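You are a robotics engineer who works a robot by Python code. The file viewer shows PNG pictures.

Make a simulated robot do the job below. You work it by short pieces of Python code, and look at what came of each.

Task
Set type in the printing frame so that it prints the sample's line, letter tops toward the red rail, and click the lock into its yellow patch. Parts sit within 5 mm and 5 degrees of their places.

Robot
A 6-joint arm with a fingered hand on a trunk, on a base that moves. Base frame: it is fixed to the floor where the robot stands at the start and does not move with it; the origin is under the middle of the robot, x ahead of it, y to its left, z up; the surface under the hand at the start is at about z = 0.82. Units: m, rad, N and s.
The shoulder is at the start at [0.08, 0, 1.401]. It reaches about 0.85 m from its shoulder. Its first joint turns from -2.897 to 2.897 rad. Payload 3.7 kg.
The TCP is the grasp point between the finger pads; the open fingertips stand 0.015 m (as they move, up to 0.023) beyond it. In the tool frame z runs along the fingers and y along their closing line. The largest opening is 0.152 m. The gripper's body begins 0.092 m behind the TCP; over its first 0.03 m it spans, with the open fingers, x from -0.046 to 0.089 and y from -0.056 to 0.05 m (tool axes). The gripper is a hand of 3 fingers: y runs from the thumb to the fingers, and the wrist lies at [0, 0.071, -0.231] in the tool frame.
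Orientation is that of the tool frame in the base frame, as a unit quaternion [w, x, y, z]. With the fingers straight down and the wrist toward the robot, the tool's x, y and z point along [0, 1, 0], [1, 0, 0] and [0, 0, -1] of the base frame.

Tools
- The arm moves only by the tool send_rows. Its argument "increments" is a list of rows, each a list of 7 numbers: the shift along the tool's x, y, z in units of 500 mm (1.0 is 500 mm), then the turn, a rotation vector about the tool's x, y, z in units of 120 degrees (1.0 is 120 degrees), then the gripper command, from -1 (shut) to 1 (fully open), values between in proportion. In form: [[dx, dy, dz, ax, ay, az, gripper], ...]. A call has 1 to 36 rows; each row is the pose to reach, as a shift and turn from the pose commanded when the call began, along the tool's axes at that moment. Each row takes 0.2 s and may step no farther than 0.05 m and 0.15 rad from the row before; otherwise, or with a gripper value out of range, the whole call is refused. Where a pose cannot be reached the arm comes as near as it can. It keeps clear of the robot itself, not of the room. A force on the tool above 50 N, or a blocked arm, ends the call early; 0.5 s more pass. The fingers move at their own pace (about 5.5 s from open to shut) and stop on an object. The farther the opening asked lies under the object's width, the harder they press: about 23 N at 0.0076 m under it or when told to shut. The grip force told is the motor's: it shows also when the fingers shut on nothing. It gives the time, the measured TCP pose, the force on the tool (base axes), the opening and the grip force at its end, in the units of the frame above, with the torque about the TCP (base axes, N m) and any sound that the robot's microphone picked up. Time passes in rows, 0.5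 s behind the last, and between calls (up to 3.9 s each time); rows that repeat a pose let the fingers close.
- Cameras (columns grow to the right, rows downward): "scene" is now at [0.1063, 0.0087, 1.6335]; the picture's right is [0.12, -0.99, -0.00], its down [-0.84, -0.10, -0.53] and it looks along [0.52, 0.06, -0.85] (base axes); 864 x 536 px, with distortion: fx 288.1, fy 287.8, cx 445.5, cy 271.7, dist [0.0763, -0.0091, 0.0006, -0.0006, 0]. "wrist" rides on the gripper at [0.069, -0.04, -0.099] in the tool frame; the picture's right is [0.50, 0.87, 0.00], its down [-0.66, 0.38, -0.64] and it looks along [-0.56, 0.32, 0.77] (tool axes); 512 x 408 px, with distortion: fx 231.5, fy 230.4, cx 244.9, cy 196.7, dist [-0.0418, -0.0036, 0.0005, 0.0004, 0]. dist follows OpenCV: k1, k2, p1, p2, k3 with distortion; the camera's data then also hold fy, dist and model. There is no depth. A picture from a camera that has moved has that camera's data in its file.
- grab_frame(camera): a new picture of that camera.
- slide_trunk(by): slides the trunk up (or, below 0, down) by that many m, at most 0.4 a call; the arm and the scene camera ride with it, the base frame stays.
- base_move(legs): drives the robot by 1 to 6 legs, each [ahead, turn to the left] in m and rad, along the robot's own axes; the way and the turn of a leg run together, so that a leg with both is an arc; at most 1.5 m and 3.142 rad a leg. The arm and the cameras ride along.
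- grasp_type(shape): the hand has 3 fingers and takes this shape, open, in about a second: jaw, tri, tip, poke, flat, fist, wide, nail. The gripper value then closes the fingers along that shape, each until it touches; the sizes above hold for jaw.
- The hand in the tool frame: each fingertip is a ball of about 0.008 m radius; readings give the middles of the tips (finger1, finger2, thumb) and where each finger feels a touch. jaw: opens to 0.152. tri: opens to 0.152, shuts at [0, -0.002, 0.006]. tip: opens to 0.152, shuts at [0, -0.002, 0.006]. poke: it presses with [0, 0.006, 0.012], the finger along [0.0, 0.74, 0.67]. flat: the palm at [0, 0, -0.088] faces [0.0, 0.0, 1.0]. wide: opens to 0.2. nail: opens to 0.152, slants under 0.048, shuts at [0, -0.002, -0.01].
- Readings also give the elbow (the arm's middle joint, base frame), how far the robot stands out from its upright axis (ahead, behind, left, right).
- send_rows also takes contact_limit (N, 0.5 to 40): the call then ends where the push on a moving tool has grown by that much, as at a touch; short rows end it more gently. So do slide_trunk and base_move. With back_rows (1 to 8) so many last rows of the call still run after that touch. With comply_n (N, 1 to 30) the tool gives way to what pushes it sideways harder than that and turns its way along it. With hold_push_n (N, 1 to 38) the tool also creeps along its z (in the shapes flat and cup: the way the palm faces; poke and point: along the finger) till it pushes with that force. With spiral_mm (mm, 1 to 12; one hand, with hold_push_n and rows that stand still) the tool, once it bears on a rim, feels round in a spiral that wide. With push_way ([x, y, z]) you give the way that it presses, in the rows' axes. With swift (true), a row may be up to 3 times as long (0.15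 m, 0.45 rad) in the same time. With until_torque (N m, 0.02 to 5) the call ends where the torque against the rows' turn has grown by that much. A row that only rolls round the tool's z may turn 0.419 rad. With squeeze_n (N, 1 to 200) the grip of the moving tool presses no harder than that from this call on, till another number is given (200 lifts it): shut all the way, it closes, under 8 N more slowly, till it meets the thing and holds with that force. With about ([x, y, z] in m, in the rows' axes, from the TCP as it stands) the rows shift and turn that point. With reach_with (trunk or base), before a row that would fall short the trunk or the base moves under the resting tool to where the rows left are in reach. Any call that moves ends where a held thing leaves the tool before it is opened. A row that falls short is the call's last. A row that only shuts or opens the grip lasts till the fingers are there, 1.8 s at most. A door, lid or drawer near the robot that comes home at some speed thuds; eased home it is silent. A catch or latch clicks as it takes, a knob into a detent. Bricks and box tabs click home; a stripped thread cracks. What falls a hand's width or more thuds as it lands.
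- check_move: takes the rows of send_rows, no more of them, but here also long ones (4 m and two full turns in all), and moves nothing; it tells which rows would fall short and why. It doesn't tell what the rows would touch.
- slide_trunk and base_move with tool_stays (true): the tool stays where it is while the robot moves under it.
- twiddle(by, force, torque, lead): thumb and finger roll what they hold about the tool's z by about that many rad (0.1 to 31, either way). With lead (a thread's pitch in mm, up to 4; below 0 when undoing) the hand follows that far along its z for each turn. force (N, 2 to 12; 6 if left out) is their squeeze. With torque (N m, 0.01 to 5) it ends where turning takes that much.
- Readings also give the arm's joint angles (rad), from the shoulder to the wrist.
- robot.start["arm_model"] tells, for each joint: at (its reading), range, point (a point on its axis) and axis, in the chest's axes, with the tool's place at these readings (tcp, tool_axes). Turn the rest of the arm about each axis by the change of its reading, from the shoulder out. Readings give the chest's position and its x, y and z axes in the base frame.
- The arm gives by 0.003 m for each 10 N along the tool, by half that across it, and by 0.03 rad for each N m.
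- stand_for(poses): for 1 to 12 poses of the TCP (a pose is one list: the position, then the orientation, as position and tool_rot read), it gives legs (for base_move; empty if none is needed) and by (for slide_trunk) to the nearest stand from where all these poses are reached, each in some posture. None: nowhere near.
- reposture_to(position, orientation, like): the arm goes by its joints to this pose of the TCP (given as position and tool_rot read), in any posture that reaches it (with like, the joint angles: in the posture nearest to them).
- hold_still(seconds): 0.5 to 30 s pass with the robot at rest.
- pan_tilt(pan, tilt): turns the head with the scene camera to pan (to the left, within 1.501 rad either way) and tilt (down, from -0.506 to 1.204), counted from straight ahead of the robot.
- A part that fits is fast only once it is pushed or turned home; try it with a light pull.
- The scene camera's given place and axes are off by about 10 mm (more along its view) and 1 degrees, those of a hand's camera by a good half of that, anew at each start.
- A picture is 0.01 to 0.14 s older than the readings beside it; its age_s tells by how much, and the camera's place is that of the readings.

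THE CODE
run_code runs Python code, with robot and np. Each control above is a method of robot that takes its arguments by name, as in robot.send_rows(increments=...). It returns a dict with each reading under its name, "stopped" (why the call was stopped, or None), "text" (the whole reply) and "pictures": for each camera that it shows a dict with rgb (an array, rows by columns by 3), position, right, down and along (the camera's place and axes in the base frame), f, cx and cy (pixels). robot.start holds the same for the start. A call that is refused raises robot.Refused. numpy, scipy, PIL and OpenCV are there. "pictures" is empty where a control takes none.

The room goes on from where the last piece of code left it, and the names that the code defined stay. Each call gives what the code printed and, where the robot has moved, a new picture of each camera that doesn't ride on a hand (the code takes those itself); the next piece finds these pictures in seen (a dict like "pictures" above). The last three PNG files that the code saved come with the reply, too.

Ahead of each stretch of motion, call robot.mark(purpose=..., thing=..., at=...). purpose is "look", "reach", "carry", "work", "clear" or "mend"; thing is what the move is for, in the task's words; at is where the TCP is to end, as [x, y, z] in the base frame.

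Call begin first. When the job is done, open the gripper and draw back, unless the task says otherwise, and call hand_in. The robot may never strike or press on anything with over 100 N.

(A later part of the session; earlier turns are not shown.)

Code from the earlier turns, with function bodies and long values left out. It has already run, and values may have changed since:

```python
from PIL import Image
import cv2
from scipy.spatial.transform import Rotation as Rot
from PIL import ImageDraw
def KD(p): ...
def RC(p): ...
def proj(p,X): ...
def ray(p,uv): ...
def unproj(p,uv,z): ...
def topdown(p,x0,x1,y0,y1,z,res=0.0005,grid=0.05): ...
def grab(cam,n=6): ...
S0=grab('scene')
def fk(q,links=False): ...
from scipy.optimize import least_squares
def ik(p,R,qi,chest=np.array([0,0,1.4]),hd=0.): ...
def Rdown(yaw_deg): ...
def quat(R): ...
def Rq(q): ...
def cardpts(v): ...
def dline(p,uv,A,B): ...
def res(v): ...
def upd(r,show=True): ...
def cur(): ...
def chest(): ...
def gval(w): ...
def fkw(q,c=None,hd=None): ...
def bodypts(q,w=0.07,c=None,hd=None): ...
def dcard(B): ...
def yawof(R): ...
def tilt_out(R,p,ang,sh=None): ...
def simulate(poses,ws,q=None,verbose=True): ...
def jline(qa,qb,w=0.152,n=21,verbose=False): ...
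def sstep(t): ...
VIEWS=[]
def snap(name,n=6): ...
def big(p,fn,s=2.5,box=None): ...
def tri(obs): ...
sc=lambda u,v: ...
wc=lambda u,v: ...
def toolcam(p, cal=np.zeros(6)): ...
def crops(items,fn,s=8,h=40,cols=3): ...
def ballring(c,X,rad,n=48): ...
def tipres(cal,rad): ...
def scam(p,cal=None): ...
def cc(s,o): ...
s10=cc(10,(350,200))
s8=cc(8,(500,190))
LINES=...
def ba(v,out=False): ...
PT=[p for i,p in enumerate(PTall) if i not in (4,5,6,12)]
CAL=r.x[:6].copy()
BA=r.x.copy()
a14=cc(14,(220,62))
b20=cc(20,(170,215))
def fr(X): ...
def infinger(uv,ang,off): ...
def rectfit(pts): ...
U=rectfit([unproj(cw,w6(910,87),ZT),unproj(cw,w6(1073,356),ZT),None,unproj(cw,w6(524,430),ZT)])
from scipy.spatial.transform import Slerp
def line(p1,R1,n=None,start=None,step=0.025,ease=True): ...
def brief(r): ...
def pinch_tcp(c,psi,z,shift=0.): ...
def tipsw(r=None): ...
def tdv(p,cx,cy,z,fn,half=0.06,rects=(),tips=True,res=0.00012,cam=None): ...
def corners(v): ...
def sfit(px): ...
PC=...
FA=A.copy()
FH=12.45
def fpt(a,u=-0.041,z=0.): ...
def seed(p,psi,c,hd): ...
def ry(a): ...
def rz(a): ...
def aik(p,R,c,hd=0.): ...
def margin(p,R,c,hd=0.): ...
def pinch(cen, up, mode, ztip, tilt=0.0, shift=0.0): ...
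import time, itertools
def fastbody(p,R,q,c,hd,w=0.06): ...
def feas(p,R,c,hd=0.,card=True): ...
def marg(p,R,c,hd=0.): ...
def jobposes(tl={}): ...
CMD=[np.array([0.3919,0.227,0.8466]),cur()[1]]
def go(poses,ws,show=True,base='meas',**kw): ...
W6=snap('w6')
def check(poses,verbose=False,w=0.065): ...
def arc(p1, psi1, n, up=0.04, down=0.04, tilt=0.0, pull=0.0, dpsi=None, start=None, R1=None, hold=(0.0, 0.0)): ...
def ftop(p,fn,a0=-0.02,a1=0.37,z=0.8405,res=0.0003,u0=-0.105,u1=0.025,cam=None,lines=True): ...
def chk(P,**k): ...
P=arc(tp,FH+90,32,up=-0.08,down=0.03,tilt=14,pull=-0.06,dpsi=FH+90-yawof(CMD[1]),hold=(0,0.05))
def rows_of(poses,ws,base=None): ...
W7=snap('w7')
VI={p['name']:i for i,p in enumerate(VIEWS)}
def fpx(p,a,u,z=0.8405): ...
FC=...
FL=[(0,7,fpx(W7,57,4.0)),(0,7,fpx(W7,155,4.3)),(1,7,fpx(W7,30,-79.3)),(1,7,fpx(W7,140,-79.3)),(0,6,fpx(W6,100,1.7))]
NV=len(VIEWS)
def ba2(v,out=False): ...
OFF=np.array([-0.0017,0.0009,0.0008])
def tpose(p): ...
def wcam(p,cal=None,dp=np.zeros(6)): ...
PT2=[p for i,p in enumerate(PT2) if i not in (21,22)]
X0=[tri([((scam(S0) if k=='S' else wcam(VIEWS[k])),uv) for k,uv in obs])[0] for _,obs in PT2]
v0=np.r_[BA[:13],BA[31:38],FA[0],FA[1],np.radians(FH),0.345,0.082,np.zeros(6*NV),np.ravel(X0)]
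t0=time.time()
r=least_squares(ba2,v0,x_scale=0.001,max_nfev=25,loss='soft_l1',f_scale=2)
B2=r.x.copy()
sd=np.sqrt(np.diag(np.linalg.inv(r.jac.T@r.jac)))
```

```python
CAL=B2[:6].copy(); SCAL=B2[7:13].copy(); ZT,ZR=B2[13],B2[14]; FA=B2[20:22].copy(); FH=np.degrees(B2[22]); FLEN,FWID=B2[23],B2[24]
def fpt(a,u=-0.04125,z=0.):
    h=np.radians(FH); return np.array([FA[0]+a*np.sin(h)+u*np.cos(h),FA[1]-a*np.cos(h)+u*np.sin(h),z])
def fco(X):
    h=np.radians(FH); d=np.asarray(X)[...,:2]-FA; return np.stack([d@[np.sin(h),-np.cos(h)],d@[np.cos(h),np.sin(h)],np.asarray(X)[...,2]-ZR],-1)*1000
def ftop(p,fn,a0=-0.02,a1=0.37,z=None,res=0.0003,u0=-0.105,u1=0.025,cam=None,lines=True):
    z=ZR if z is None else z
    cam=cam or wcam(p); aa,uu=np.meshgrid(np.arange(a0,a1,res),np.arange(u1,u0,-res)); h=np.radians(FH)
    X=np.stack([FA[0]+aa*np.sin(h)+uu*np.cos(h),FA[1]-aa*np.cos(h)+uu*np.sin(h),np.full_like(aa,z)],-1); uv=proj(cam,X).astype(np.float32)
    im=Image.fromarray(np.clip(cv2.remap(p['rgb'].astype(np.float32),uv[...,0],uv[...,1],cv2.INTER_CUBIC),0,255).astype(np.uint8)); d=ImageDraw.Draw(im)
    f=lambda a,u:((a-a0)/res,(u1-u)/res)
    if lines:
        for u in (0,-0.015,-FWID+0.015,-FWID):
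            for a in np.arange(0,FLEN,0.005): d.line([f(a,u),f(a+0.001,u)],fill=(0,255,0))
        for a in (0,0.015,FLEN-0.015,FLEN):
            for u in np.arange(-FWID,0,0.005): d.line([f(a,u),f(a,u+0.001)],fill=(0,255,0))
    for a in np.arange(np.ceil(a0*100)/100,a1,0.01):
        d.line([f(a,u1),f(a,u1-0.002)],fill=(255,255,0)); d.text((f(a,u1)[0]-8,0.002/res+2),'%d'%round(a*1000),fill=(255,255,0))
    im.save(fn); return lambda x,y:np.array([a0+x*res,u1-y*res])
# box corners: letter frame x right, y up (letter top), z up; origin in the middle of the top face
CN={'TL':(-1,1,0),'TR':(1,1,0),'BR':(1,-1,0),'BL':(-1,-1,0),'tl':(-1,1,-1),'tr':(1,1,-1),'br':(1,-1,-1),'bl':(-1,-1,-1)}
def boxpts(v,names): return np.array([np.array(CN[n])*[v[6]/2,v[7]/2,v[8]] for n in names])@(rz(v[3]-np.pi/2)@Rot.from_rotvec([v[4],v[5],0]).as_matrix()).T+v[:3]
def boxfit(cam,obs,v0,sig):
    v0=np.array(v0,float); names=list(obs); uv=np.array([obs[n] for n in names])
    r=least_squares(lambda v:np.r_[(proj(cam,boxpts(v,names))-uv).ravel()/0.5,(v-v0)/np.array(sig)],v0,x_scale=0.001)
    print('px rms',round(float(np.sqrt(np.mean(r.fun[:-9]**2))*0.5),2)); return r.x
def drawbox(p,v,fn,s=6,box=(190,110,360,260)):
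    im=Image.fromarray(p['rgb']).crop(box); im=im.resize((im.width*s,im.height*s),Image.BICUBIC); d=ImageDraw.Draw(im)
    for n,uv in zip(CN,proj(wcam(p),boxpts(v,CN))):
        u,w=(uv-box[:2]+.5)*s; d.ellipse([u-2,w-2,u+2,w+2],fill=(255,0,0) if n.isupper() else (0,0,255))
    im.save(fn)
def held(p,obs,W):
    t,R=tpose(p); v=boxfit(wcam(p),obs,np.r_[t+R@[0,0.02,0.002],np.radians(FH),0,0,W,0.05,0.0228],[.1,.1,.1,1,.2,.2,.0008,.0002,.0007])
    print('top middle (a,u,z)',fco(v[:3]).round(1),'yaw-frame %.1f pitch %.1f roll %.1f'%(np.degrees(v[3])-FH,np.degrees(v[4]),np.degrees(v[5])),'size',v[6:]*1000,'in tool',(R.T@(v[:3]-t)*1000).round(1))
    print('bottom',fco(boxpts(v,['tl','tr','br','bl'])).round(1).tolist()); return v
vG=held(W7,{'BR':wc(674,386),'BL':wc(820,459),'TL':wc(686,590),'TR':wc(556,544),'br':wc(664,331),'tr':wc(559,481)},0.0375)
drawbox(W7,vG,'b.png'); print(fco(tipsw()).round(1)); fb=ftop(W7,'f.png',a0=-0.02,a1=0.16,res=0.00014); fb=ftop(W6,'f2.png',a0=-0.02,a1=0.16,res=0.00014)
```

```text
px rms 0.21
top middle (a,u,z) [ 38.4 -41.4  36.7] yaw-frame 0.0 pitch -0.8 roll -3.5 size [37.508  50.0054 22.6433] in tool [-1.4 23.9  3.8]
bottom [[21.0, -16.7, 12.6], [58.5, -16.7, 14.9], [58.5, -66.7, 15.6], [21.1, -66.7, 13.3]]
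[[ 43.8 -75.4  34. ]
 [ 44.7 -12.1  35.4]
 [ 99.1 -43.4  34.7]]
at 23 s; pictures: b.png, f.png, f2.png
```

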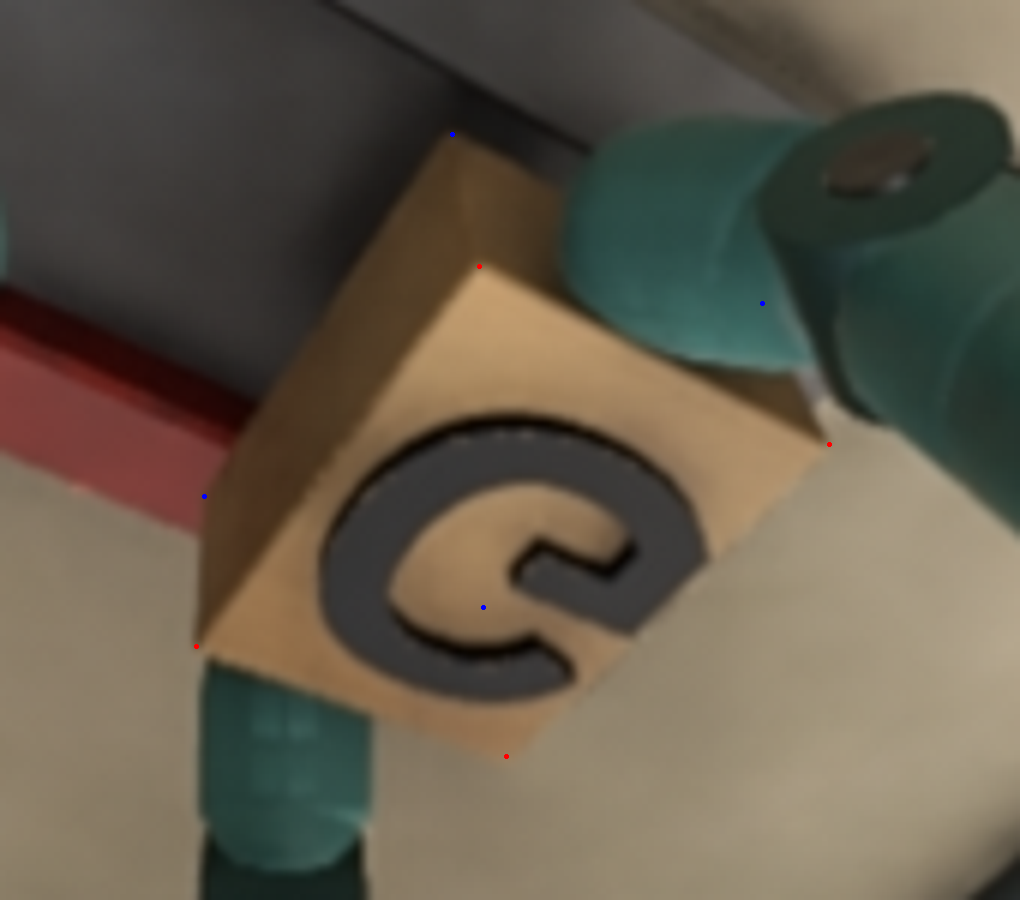

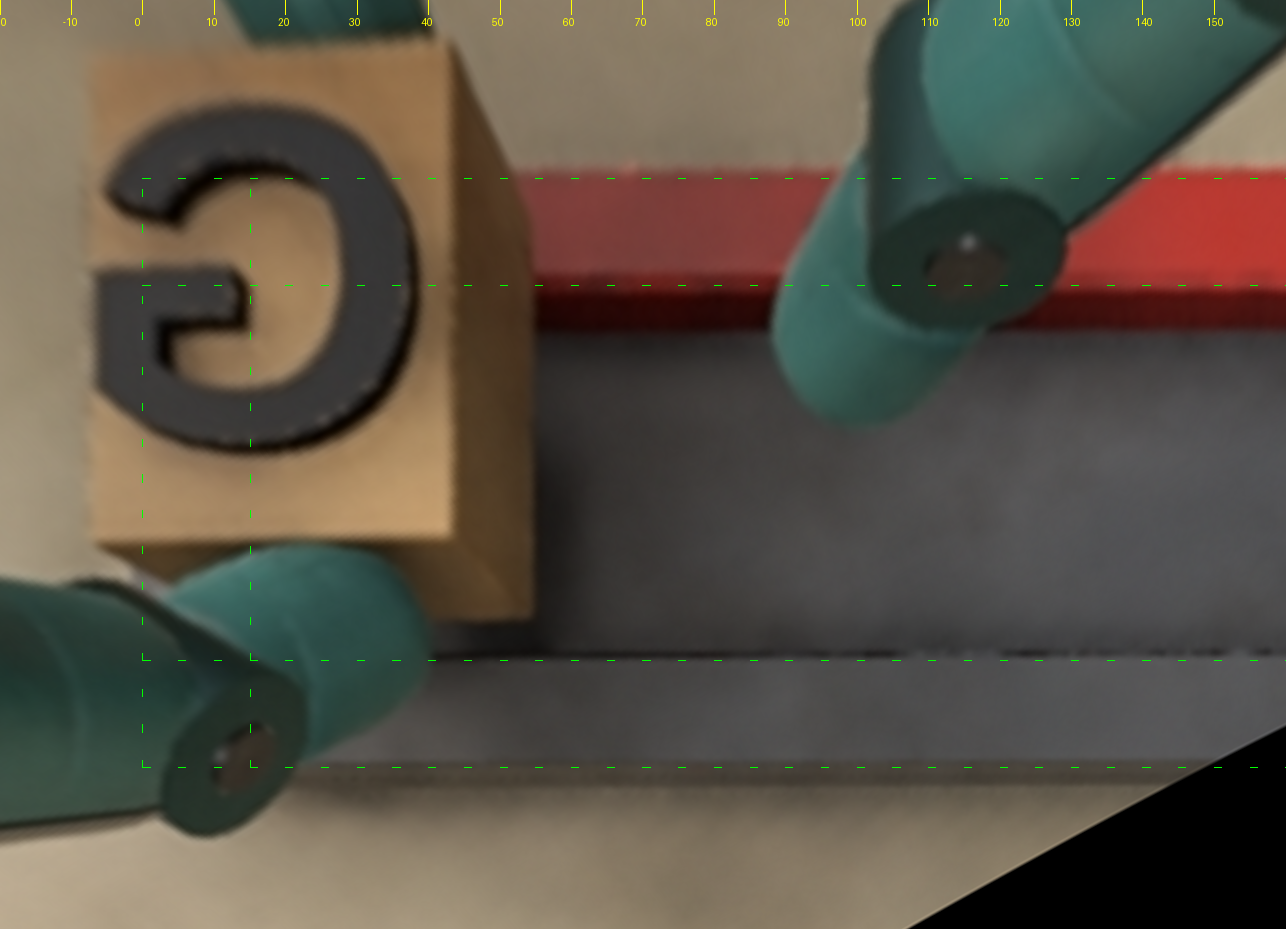

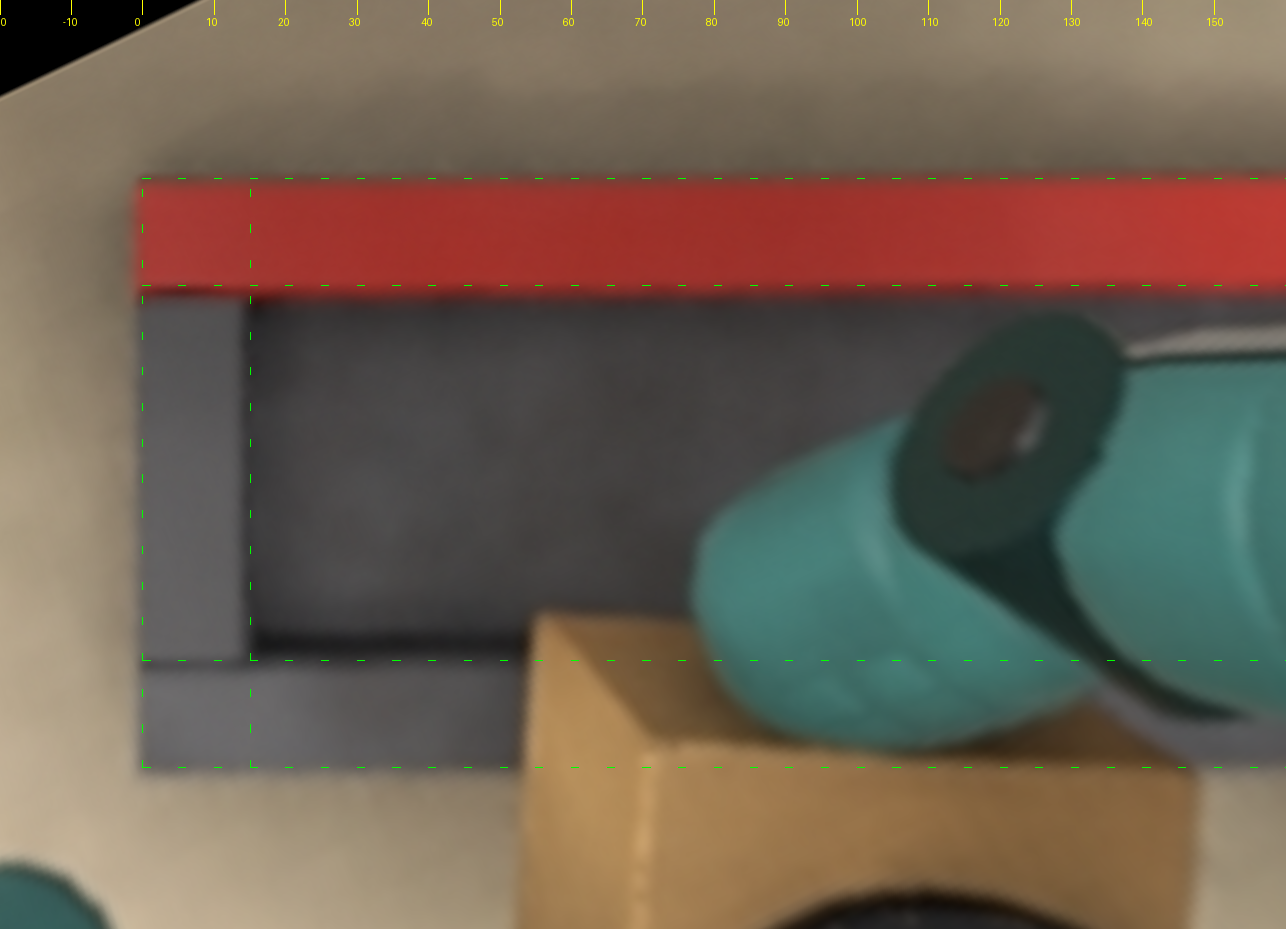

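```python
def fvec(a=0,u=0,z=0):
    h=np.radians(FH); return np.array([a*np.sin(h)+u*np.cos(h),-a*np.cos(h)+u*np.sin(h),z])/1000
p,R=cur()
P=[(p+fvec(*d),R) for d in [(-1.5,1.4,-4),(-2.5,1.9,-8),(-2.5,1.9,-12),(-2.5,1.9,-15),(-2.5,1.9,-18),(-2.5,1.9,-21),(-3,1.9,-23.5)]]
r=go(P,0.055,contact_limit=5)
W8=snap('w8'); big(W8,'w.png',2.5); fb=ftop(W8,'f.png',a0=-0.02,a1=0.16,res=0.00014)
```

```text
t: 25.3
position: [0.6919, -0.0218, 0.8589]
tool_rot: [0.003, -0.107, 0.994, -0.001]
ft_force: [-0.4, -0.2, -0.3]
torque: [-0.02, 0.01, -0.02]
gripper_width: 0.0561
finger_force: 0.0
fingertips: [[0.0323, 0.0187, 0.0061], [-0.031, 0.0182, 0.005], [0.0, -0.0364, 0.0057]]
touch: [[0.0256, 0.0179, 0.0057], [-0.025, 0.0178, 0.0066], -]
joint angles: [-0.73, 0.333, 0.0, 1.091, -0.698, -1.525, -1.391]
chest position: [0.2252, -0.0456, 1.4729]
off target mm [-0.8  0.2  0.5] deg [0. 0. 0.] off cmd [-0.7 -0.6  1.6]
at 25 s; pictures: scene, w.png, f.png
```

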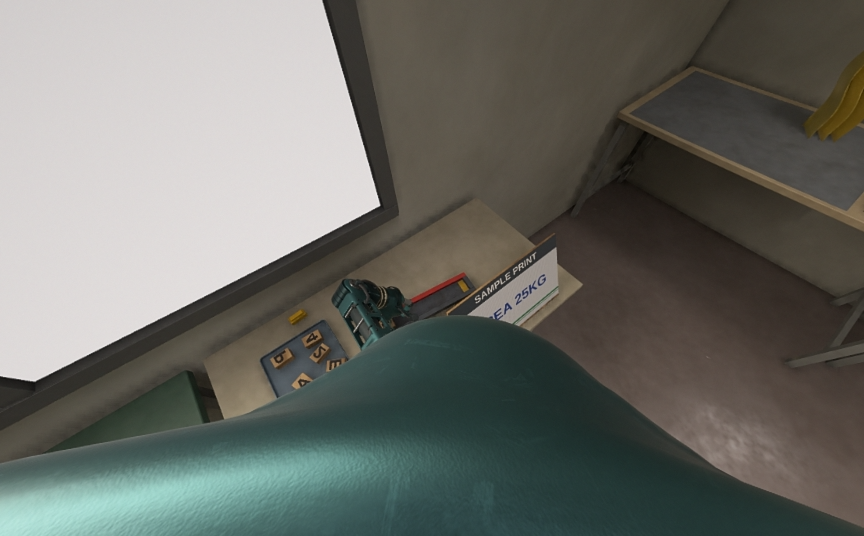

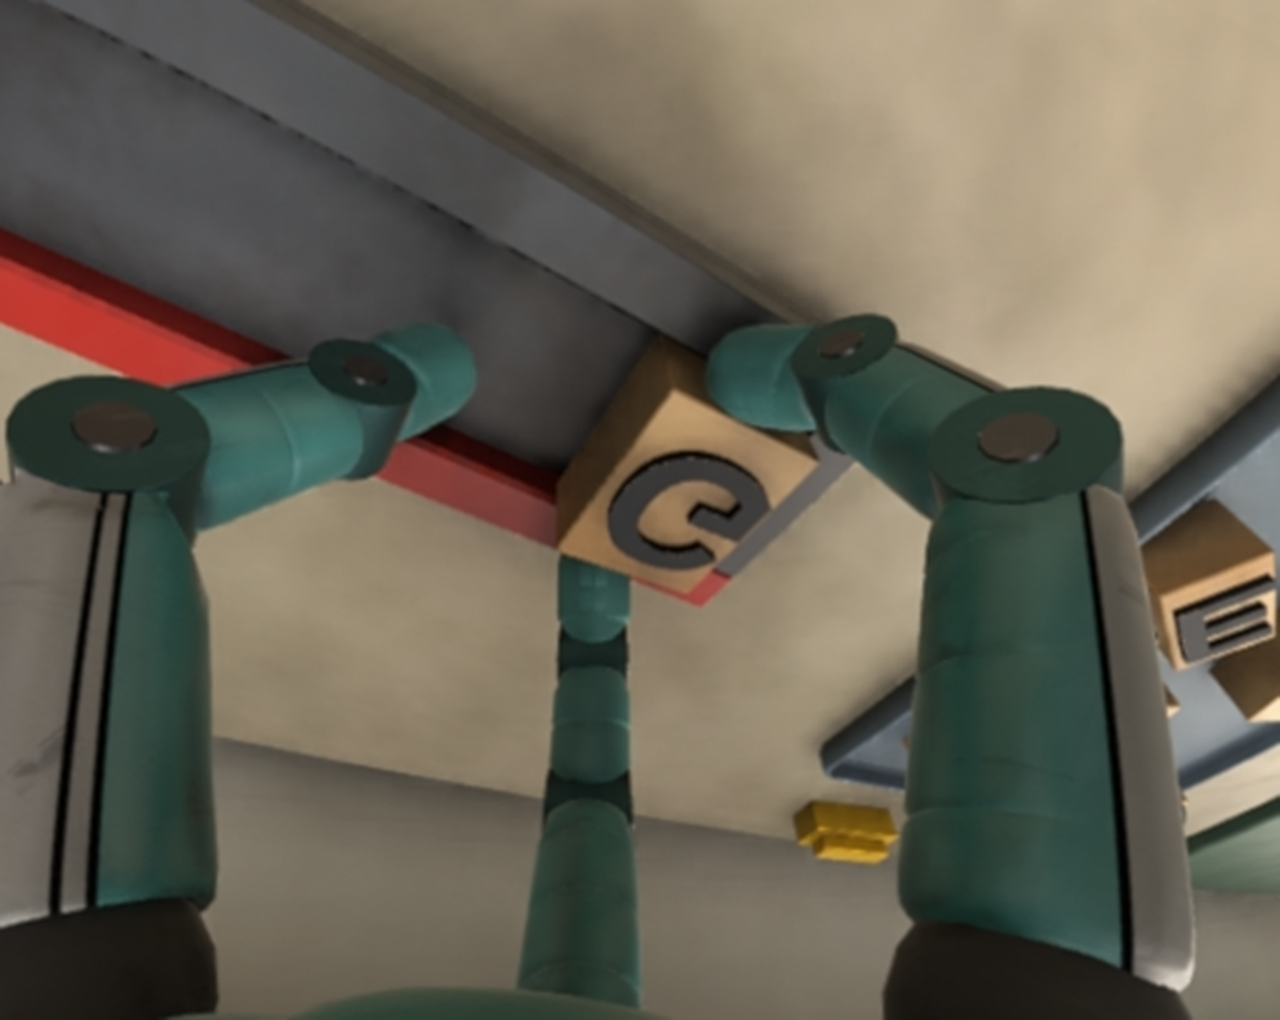

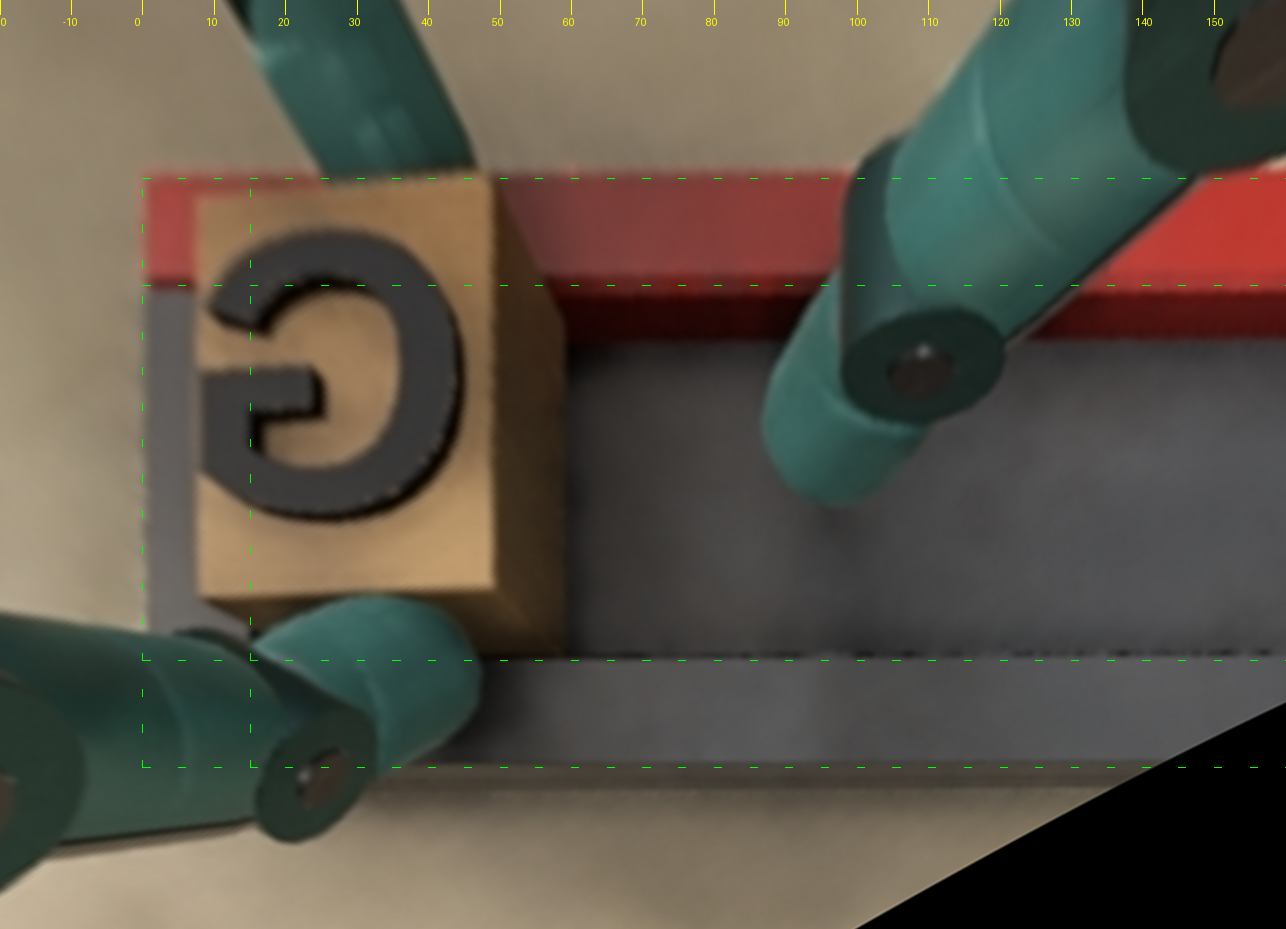

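```python
p,R=cur()
r=go([(p+fvec(*d),R) for d in [(-1.5,0,-1),(-3,0,-1.8)]],0.055,contact_limit=3)
robot.mark(purpose='clear',thing='type G',at=list(cur()[0]+[0,0,0.03]))
r=go([tuple(CMD)],0.072,base='cmd')
W9=snap('w9'); big(W9,'w.png',2.5); fb=ftop(W9,'f.png',a0=-0.02,a1=0.16,res=0.00014,z=ZR+0.012)
```

```text
t: 26.4
position: [0.6916, -0.0203, 0.859]
tool_rot: [0.003, -0.107, 0.994, -0.001]
ft_force: [0.0, -1.1, 2.1]
torque: [0.02, 0.05, 0.01]
gripper_width: 0.0552
finger_force: 0.0
fingertips: [[0.0323, 0.0187, 0.0061], [-0.031, 0.0182, 0.005], [0.0, -0.0364, 0.0057]]
touch: [[0.0279, 0.0178, 0.0086], [-0.0251, 0.0176, 0.0076], -]
joint angles: [-0.733, 0.333, 0.0, 1.091, -0.696, -1.527, -1.389]
chest position: [0.2249, -0.0455, 1.4729]
stopped in row 2: the force on the tool changed by as much as was asked; the commanded pose now lies on the row's line, as far along as the tool got
off target mm [ 0.4 -1.4  1.9] deg [0. 0. 0.] off cmd [0. 0. 0.]
t: 27.5
position: [0.6926, -0.0199, 0.8586]
tool_rot: [0.003, -0.107, 0.994, -0.001]
ft_force: [0.2, 0.3, 3.3]
mean force: [-0.01, 0.03, 1.68]
torque: [0.04, 0.05, -0.02]
gripper_width: 0.0714
finger_force: 0.0
fingertips: [[0.0378, 0.0221, 0.0058], [-0.0371, 0.0217, 0.0067], [0.0, -0.0441, 0.006]]
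touch: [[0.0385, 0.0221, 0.0151], [-0.0365, 0.0236, 0.0157], -]
joint angles: [-0.731, 0.333, 0.0, 1.091, -0.698, -1.525, -1.389]
chest position: [0.225, -0.0457, 1.4729]
off target mm [ 1.   0.4 -0.4] deg [0. 0. 0.] off cmd [ 1.   0.4 -0.4]
at 27 s; pictures: scene, w.png, f.png
```

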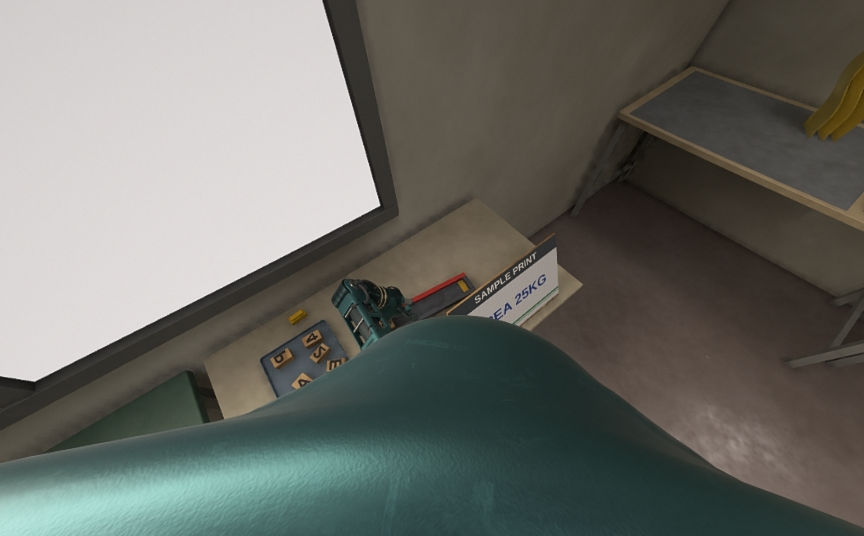

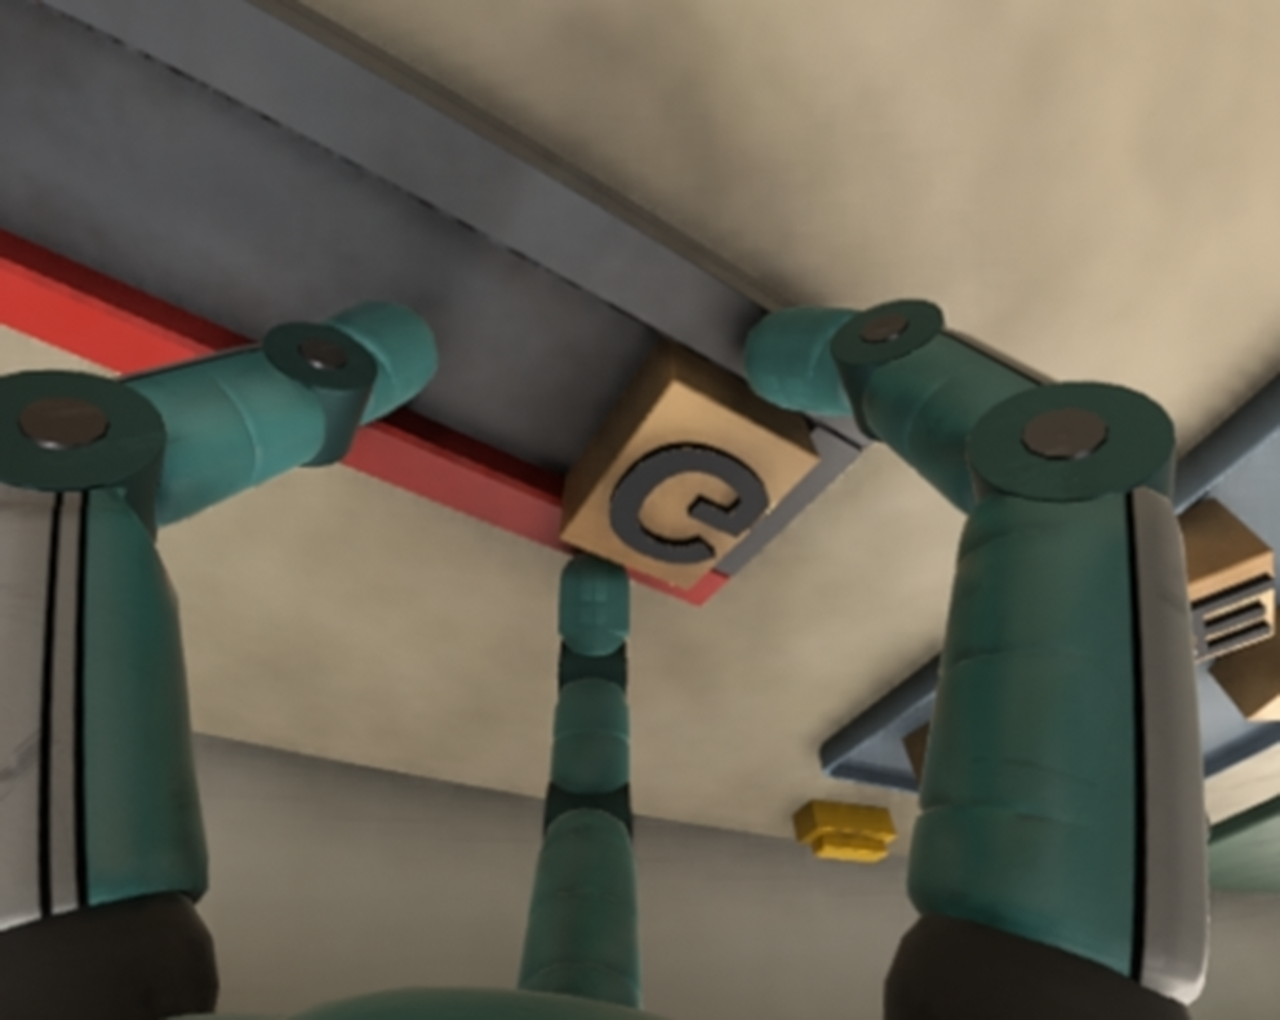

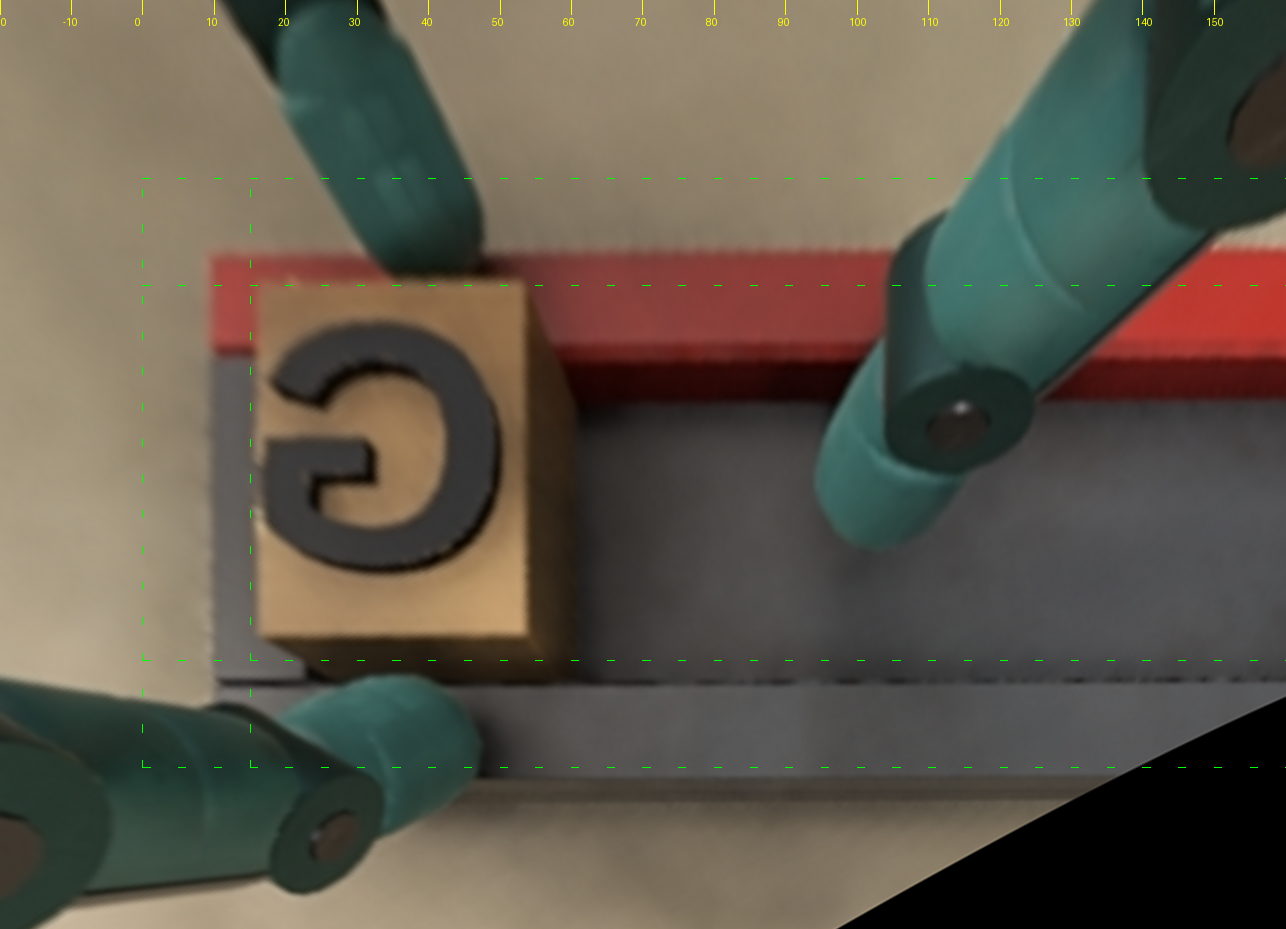

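```python
K=PC['K']; R=Rdown(K[2]+90); tp=np.r_[K[:2],0.872]+R[:,1]*0.006
robot.mark(purpose='reach',thing='type K',at=[float(tp[0]),float(tp[1]),0.848])
P=arc(tp,K[2]+90,18,up=0.065,down=0.04,hold=(0.1,0.06)); print(chk(P)); print([round(p[2],3) for p,_ in P])
r=go(P,list(np.interp(range(18),[0,5,12,17],[0.072,0.072,0.060,0.060])),base='cmd')
Wk=snap('k1'); big(Wk,'w.png',2.5); back=tdv(Wk,K[0],K[1],ZT,'td.png',rects=[K,U,PC['5'],PC['F'],PC['R']],half=0.07,res=0.00014)
```

```text
{'slack': 61.9, 'q6': 0.4, 'q7': 0.9, 'q2': -0.19, 'card': 87.0, 'dq': 0.09}
[np.float64(0.869), np.float64(0.878), np.float64(0.885), np.float64(0.891), np.float64(0.896), np.float64(0.9), np.float64(0.903), np.float64(0.904), np.float64(0.905), np.float64(0.904), np.float64(0.903), np.float64(0.901), np.float64(0.898), np.float64(0.894), np.float64(0.889), np.float64(0.884), np.float64(0.878), np.float64(0.872)]
t: 31.4
position: [0.4523, 0.1559, 0.8729]
tool_rot: [0.003, 0.788, -0.616, -0.001]
ft_force: [0.4, -1.1, -0.6]
torque: [-0.03, 0.01, -0.01]
gripper_width: 0.06
finger_force: 0.0
fingertips: [[0.0328, 0.0192, 0.0057], [-0.0332, 0.0187, 0.0071], [0.0004, -0.0383, 0.0056]]
joint angles: [-1.599, -0.185, 0.0, 1.782, -0.586, -1.213, -2.094]
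chest position: [0.2254, -0.0454, 1.4729]
off target mm [-1.3 -1.4  0.9] deg [-0.2   0.3   0.17] off cmd [-1.3 -1.4  0.9]
at 31 s; pictures: scene, w.png, td.png
```

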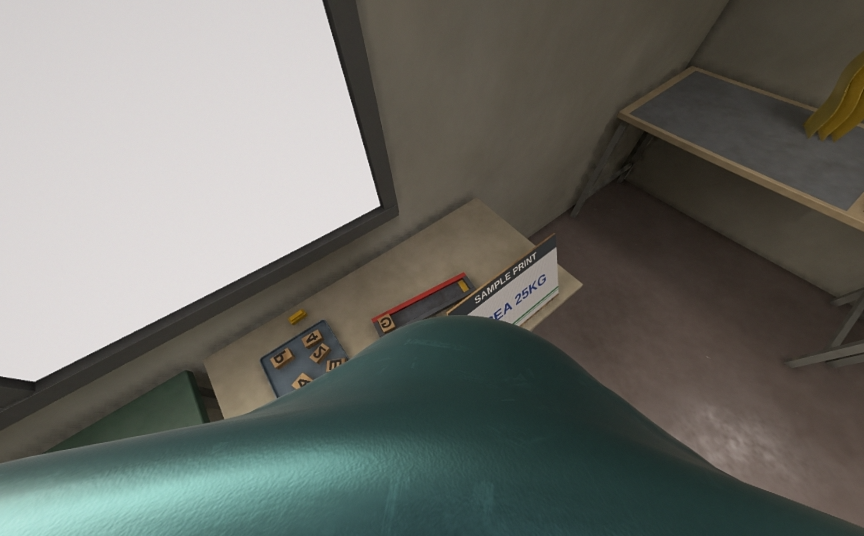

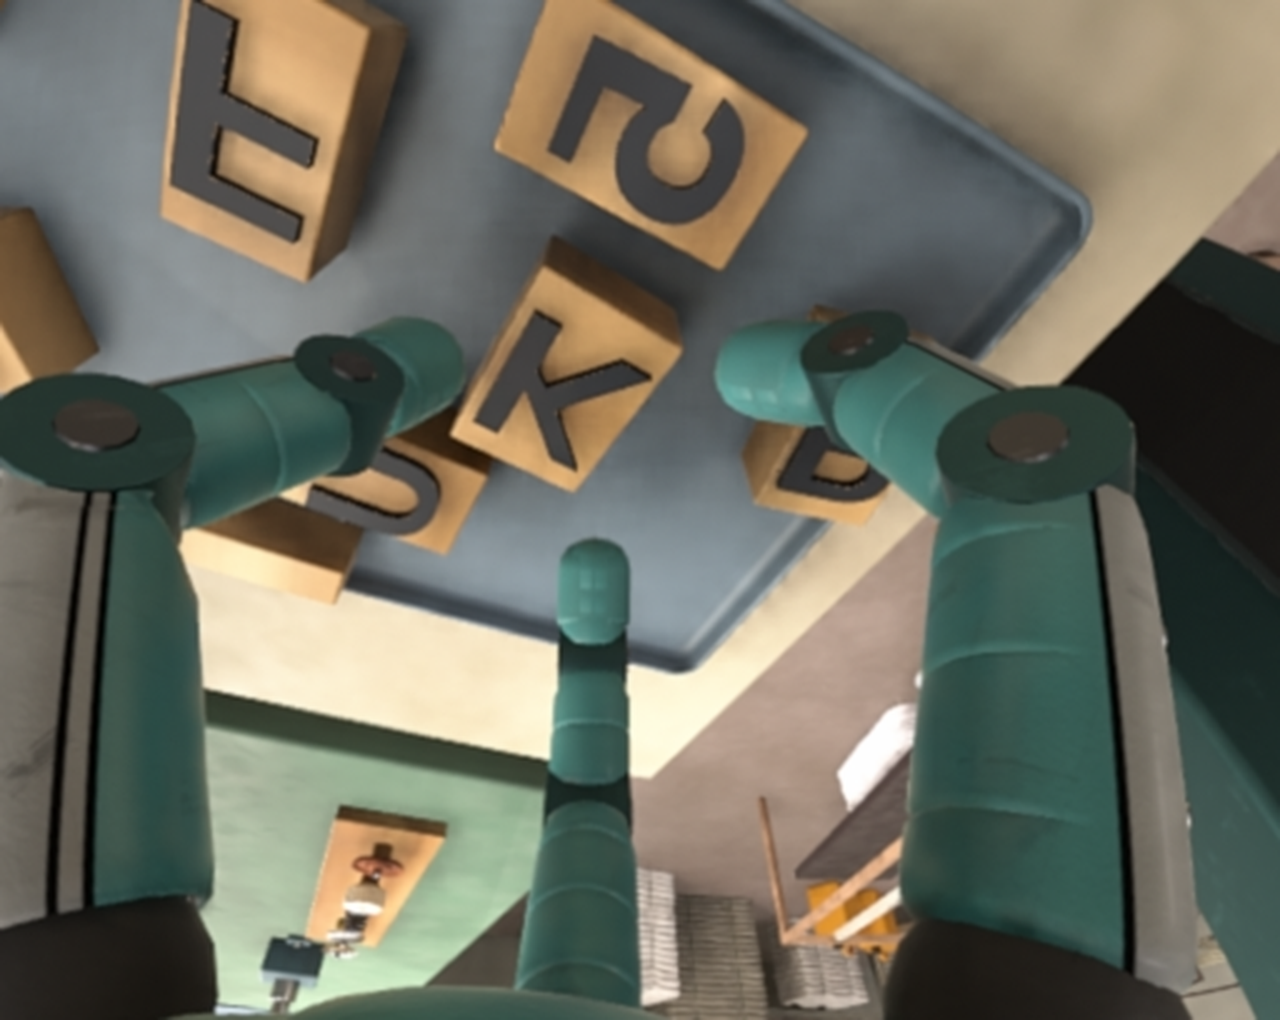

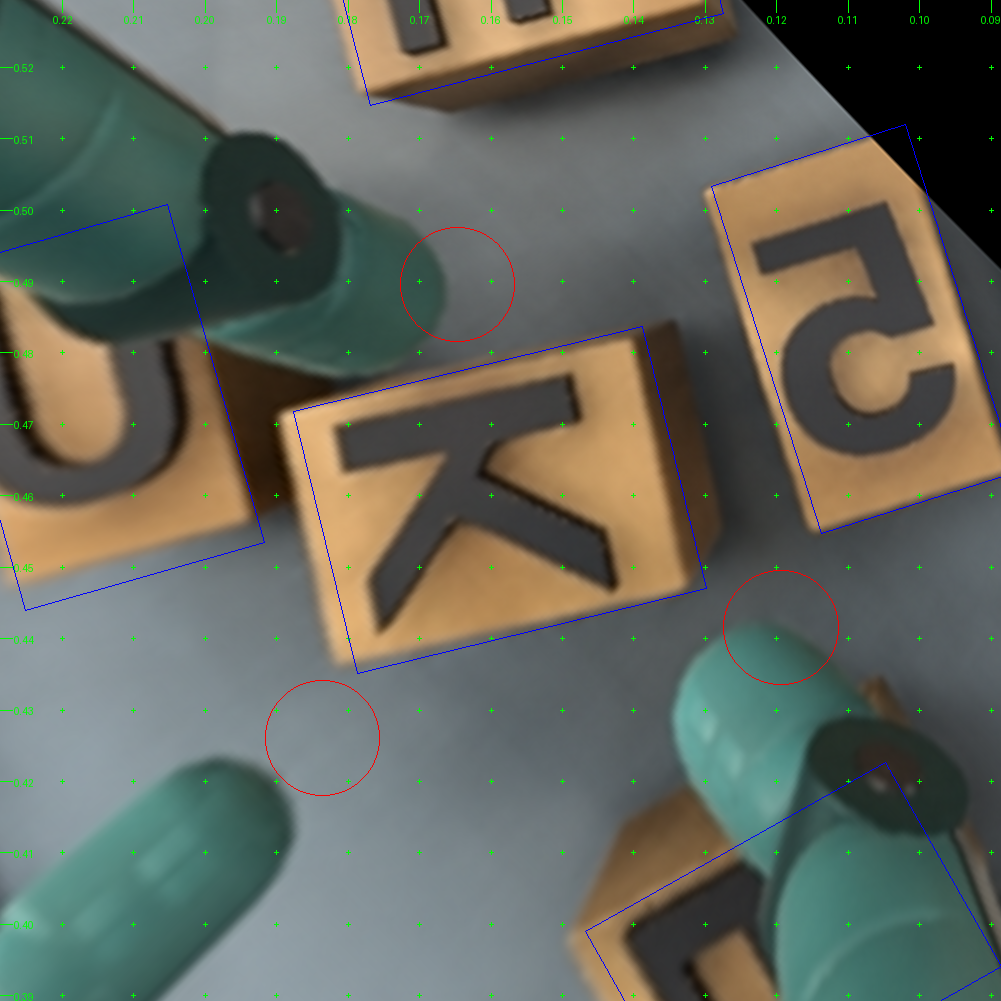

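```python
K=rectfit([back(333,665),back(277,412),back(631,338),back(689,587)]); print(K)
F5=rectfit([unproj(wcam(Wk),wc(494,146),ZT),None,unproj(wcam(Wk),wc(809,130),ZT),unproj(wcam(Wk),wc(722,270),ZT)]); print(F5); PC['5']=F5; PC['K']=K
def descend(tp,R,n=5):
    p0,R0=cur(); sl=Slerp([0,1],Rot.from_matrix([R0,R])); out=[]
    for i in range(1,n+1):
        s=min(1,i/2); out.append((np.r_[p0[:2]+(tp[:2]-p0[:2])*s,p0[2]+(tp[2]-p0[2])*i/n],sl(s).as_matrix()))
    return out
R=Rdown(K[2]+90); tp=np.r_[K[:2],0.849]+R[:,1]*0.0078
r=go(descend(tp,R),0.060,contact_limit=4)
if not r['stopped']:
    r=go([cur()],0.046,squeeze_n=8)
Wk2=snap('k2'); big(Wk2,'w.png',2.5); back=tdv(Wk2,K[0],K[1],ZT,'td.png',rects=[K,F5],half=0.07,res=0.00014)
```

```text
[  0.4593   0.1612 102.3215   0.036    0.0508]
[ 0.4832  0.1087 17.3279  0.0289  0.0502]
t: 32.9
position: [0.4522, 0.1598, 0.8482]
tool_rot: [-0.001, 0.779, -0.628, 0.001]
ft_force: [1.1, 0.1, 0.2]
torque: [0.02, -0.02, 0.0]
gripper_width: 0.06
finger_force: 0.1
fingertips: [[0.0328, 0.0192, 0.0057], [-0.0332, 0.0187, 0.0071], [0.0004, -0.0383, 0.0056]]
joint angles: [-1.614, -0.164, 0.0, 1.67, -0.632, -1.155, -1.991]
chest position: [0.2253, -0.0455, 1.4729]
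off target mm [ 0.5  0.3 -0.8] deg [ 0.02 -0.16 -0.07] off cmd [-0.9 -1.2  0.1]
t: 34.2
position: [0.4521, 0.1596, 0.8483]
tool_rot: [-0.001, 0.779, -0.628, 0.001]
ft_force: [-0.3, 0.1, 0.4]
mean force: [0.14, -0.17, 0.23]
torque: [-0.04, -0.01, -0.01]
gripper_width: 0.0448
finger_force: 6.0
fingertips: [[0.0245, 0.014, 0.0048], [-0.0225, 0.0114, 0.0035], [0.0001, -0.0293, 0.0047]]
touch: [[0.0216, 0.008, 0.005], [-0.0152, 0.01, 0.004], [0.0022, -0.023, 0.0052]]
joint angles: [-1.614, -0.166, 0.0, 1.67, -0.632, -1.157, -1.991]
chest position: [0.2252, -0.0456, 1.4729]
off target mm [-0.1 -0.2  0.1] deg [0. 0. 0.] off cmd [-1.  -1.4  0.2]
at 34 s; pictures: scene, w.png, td.png
```

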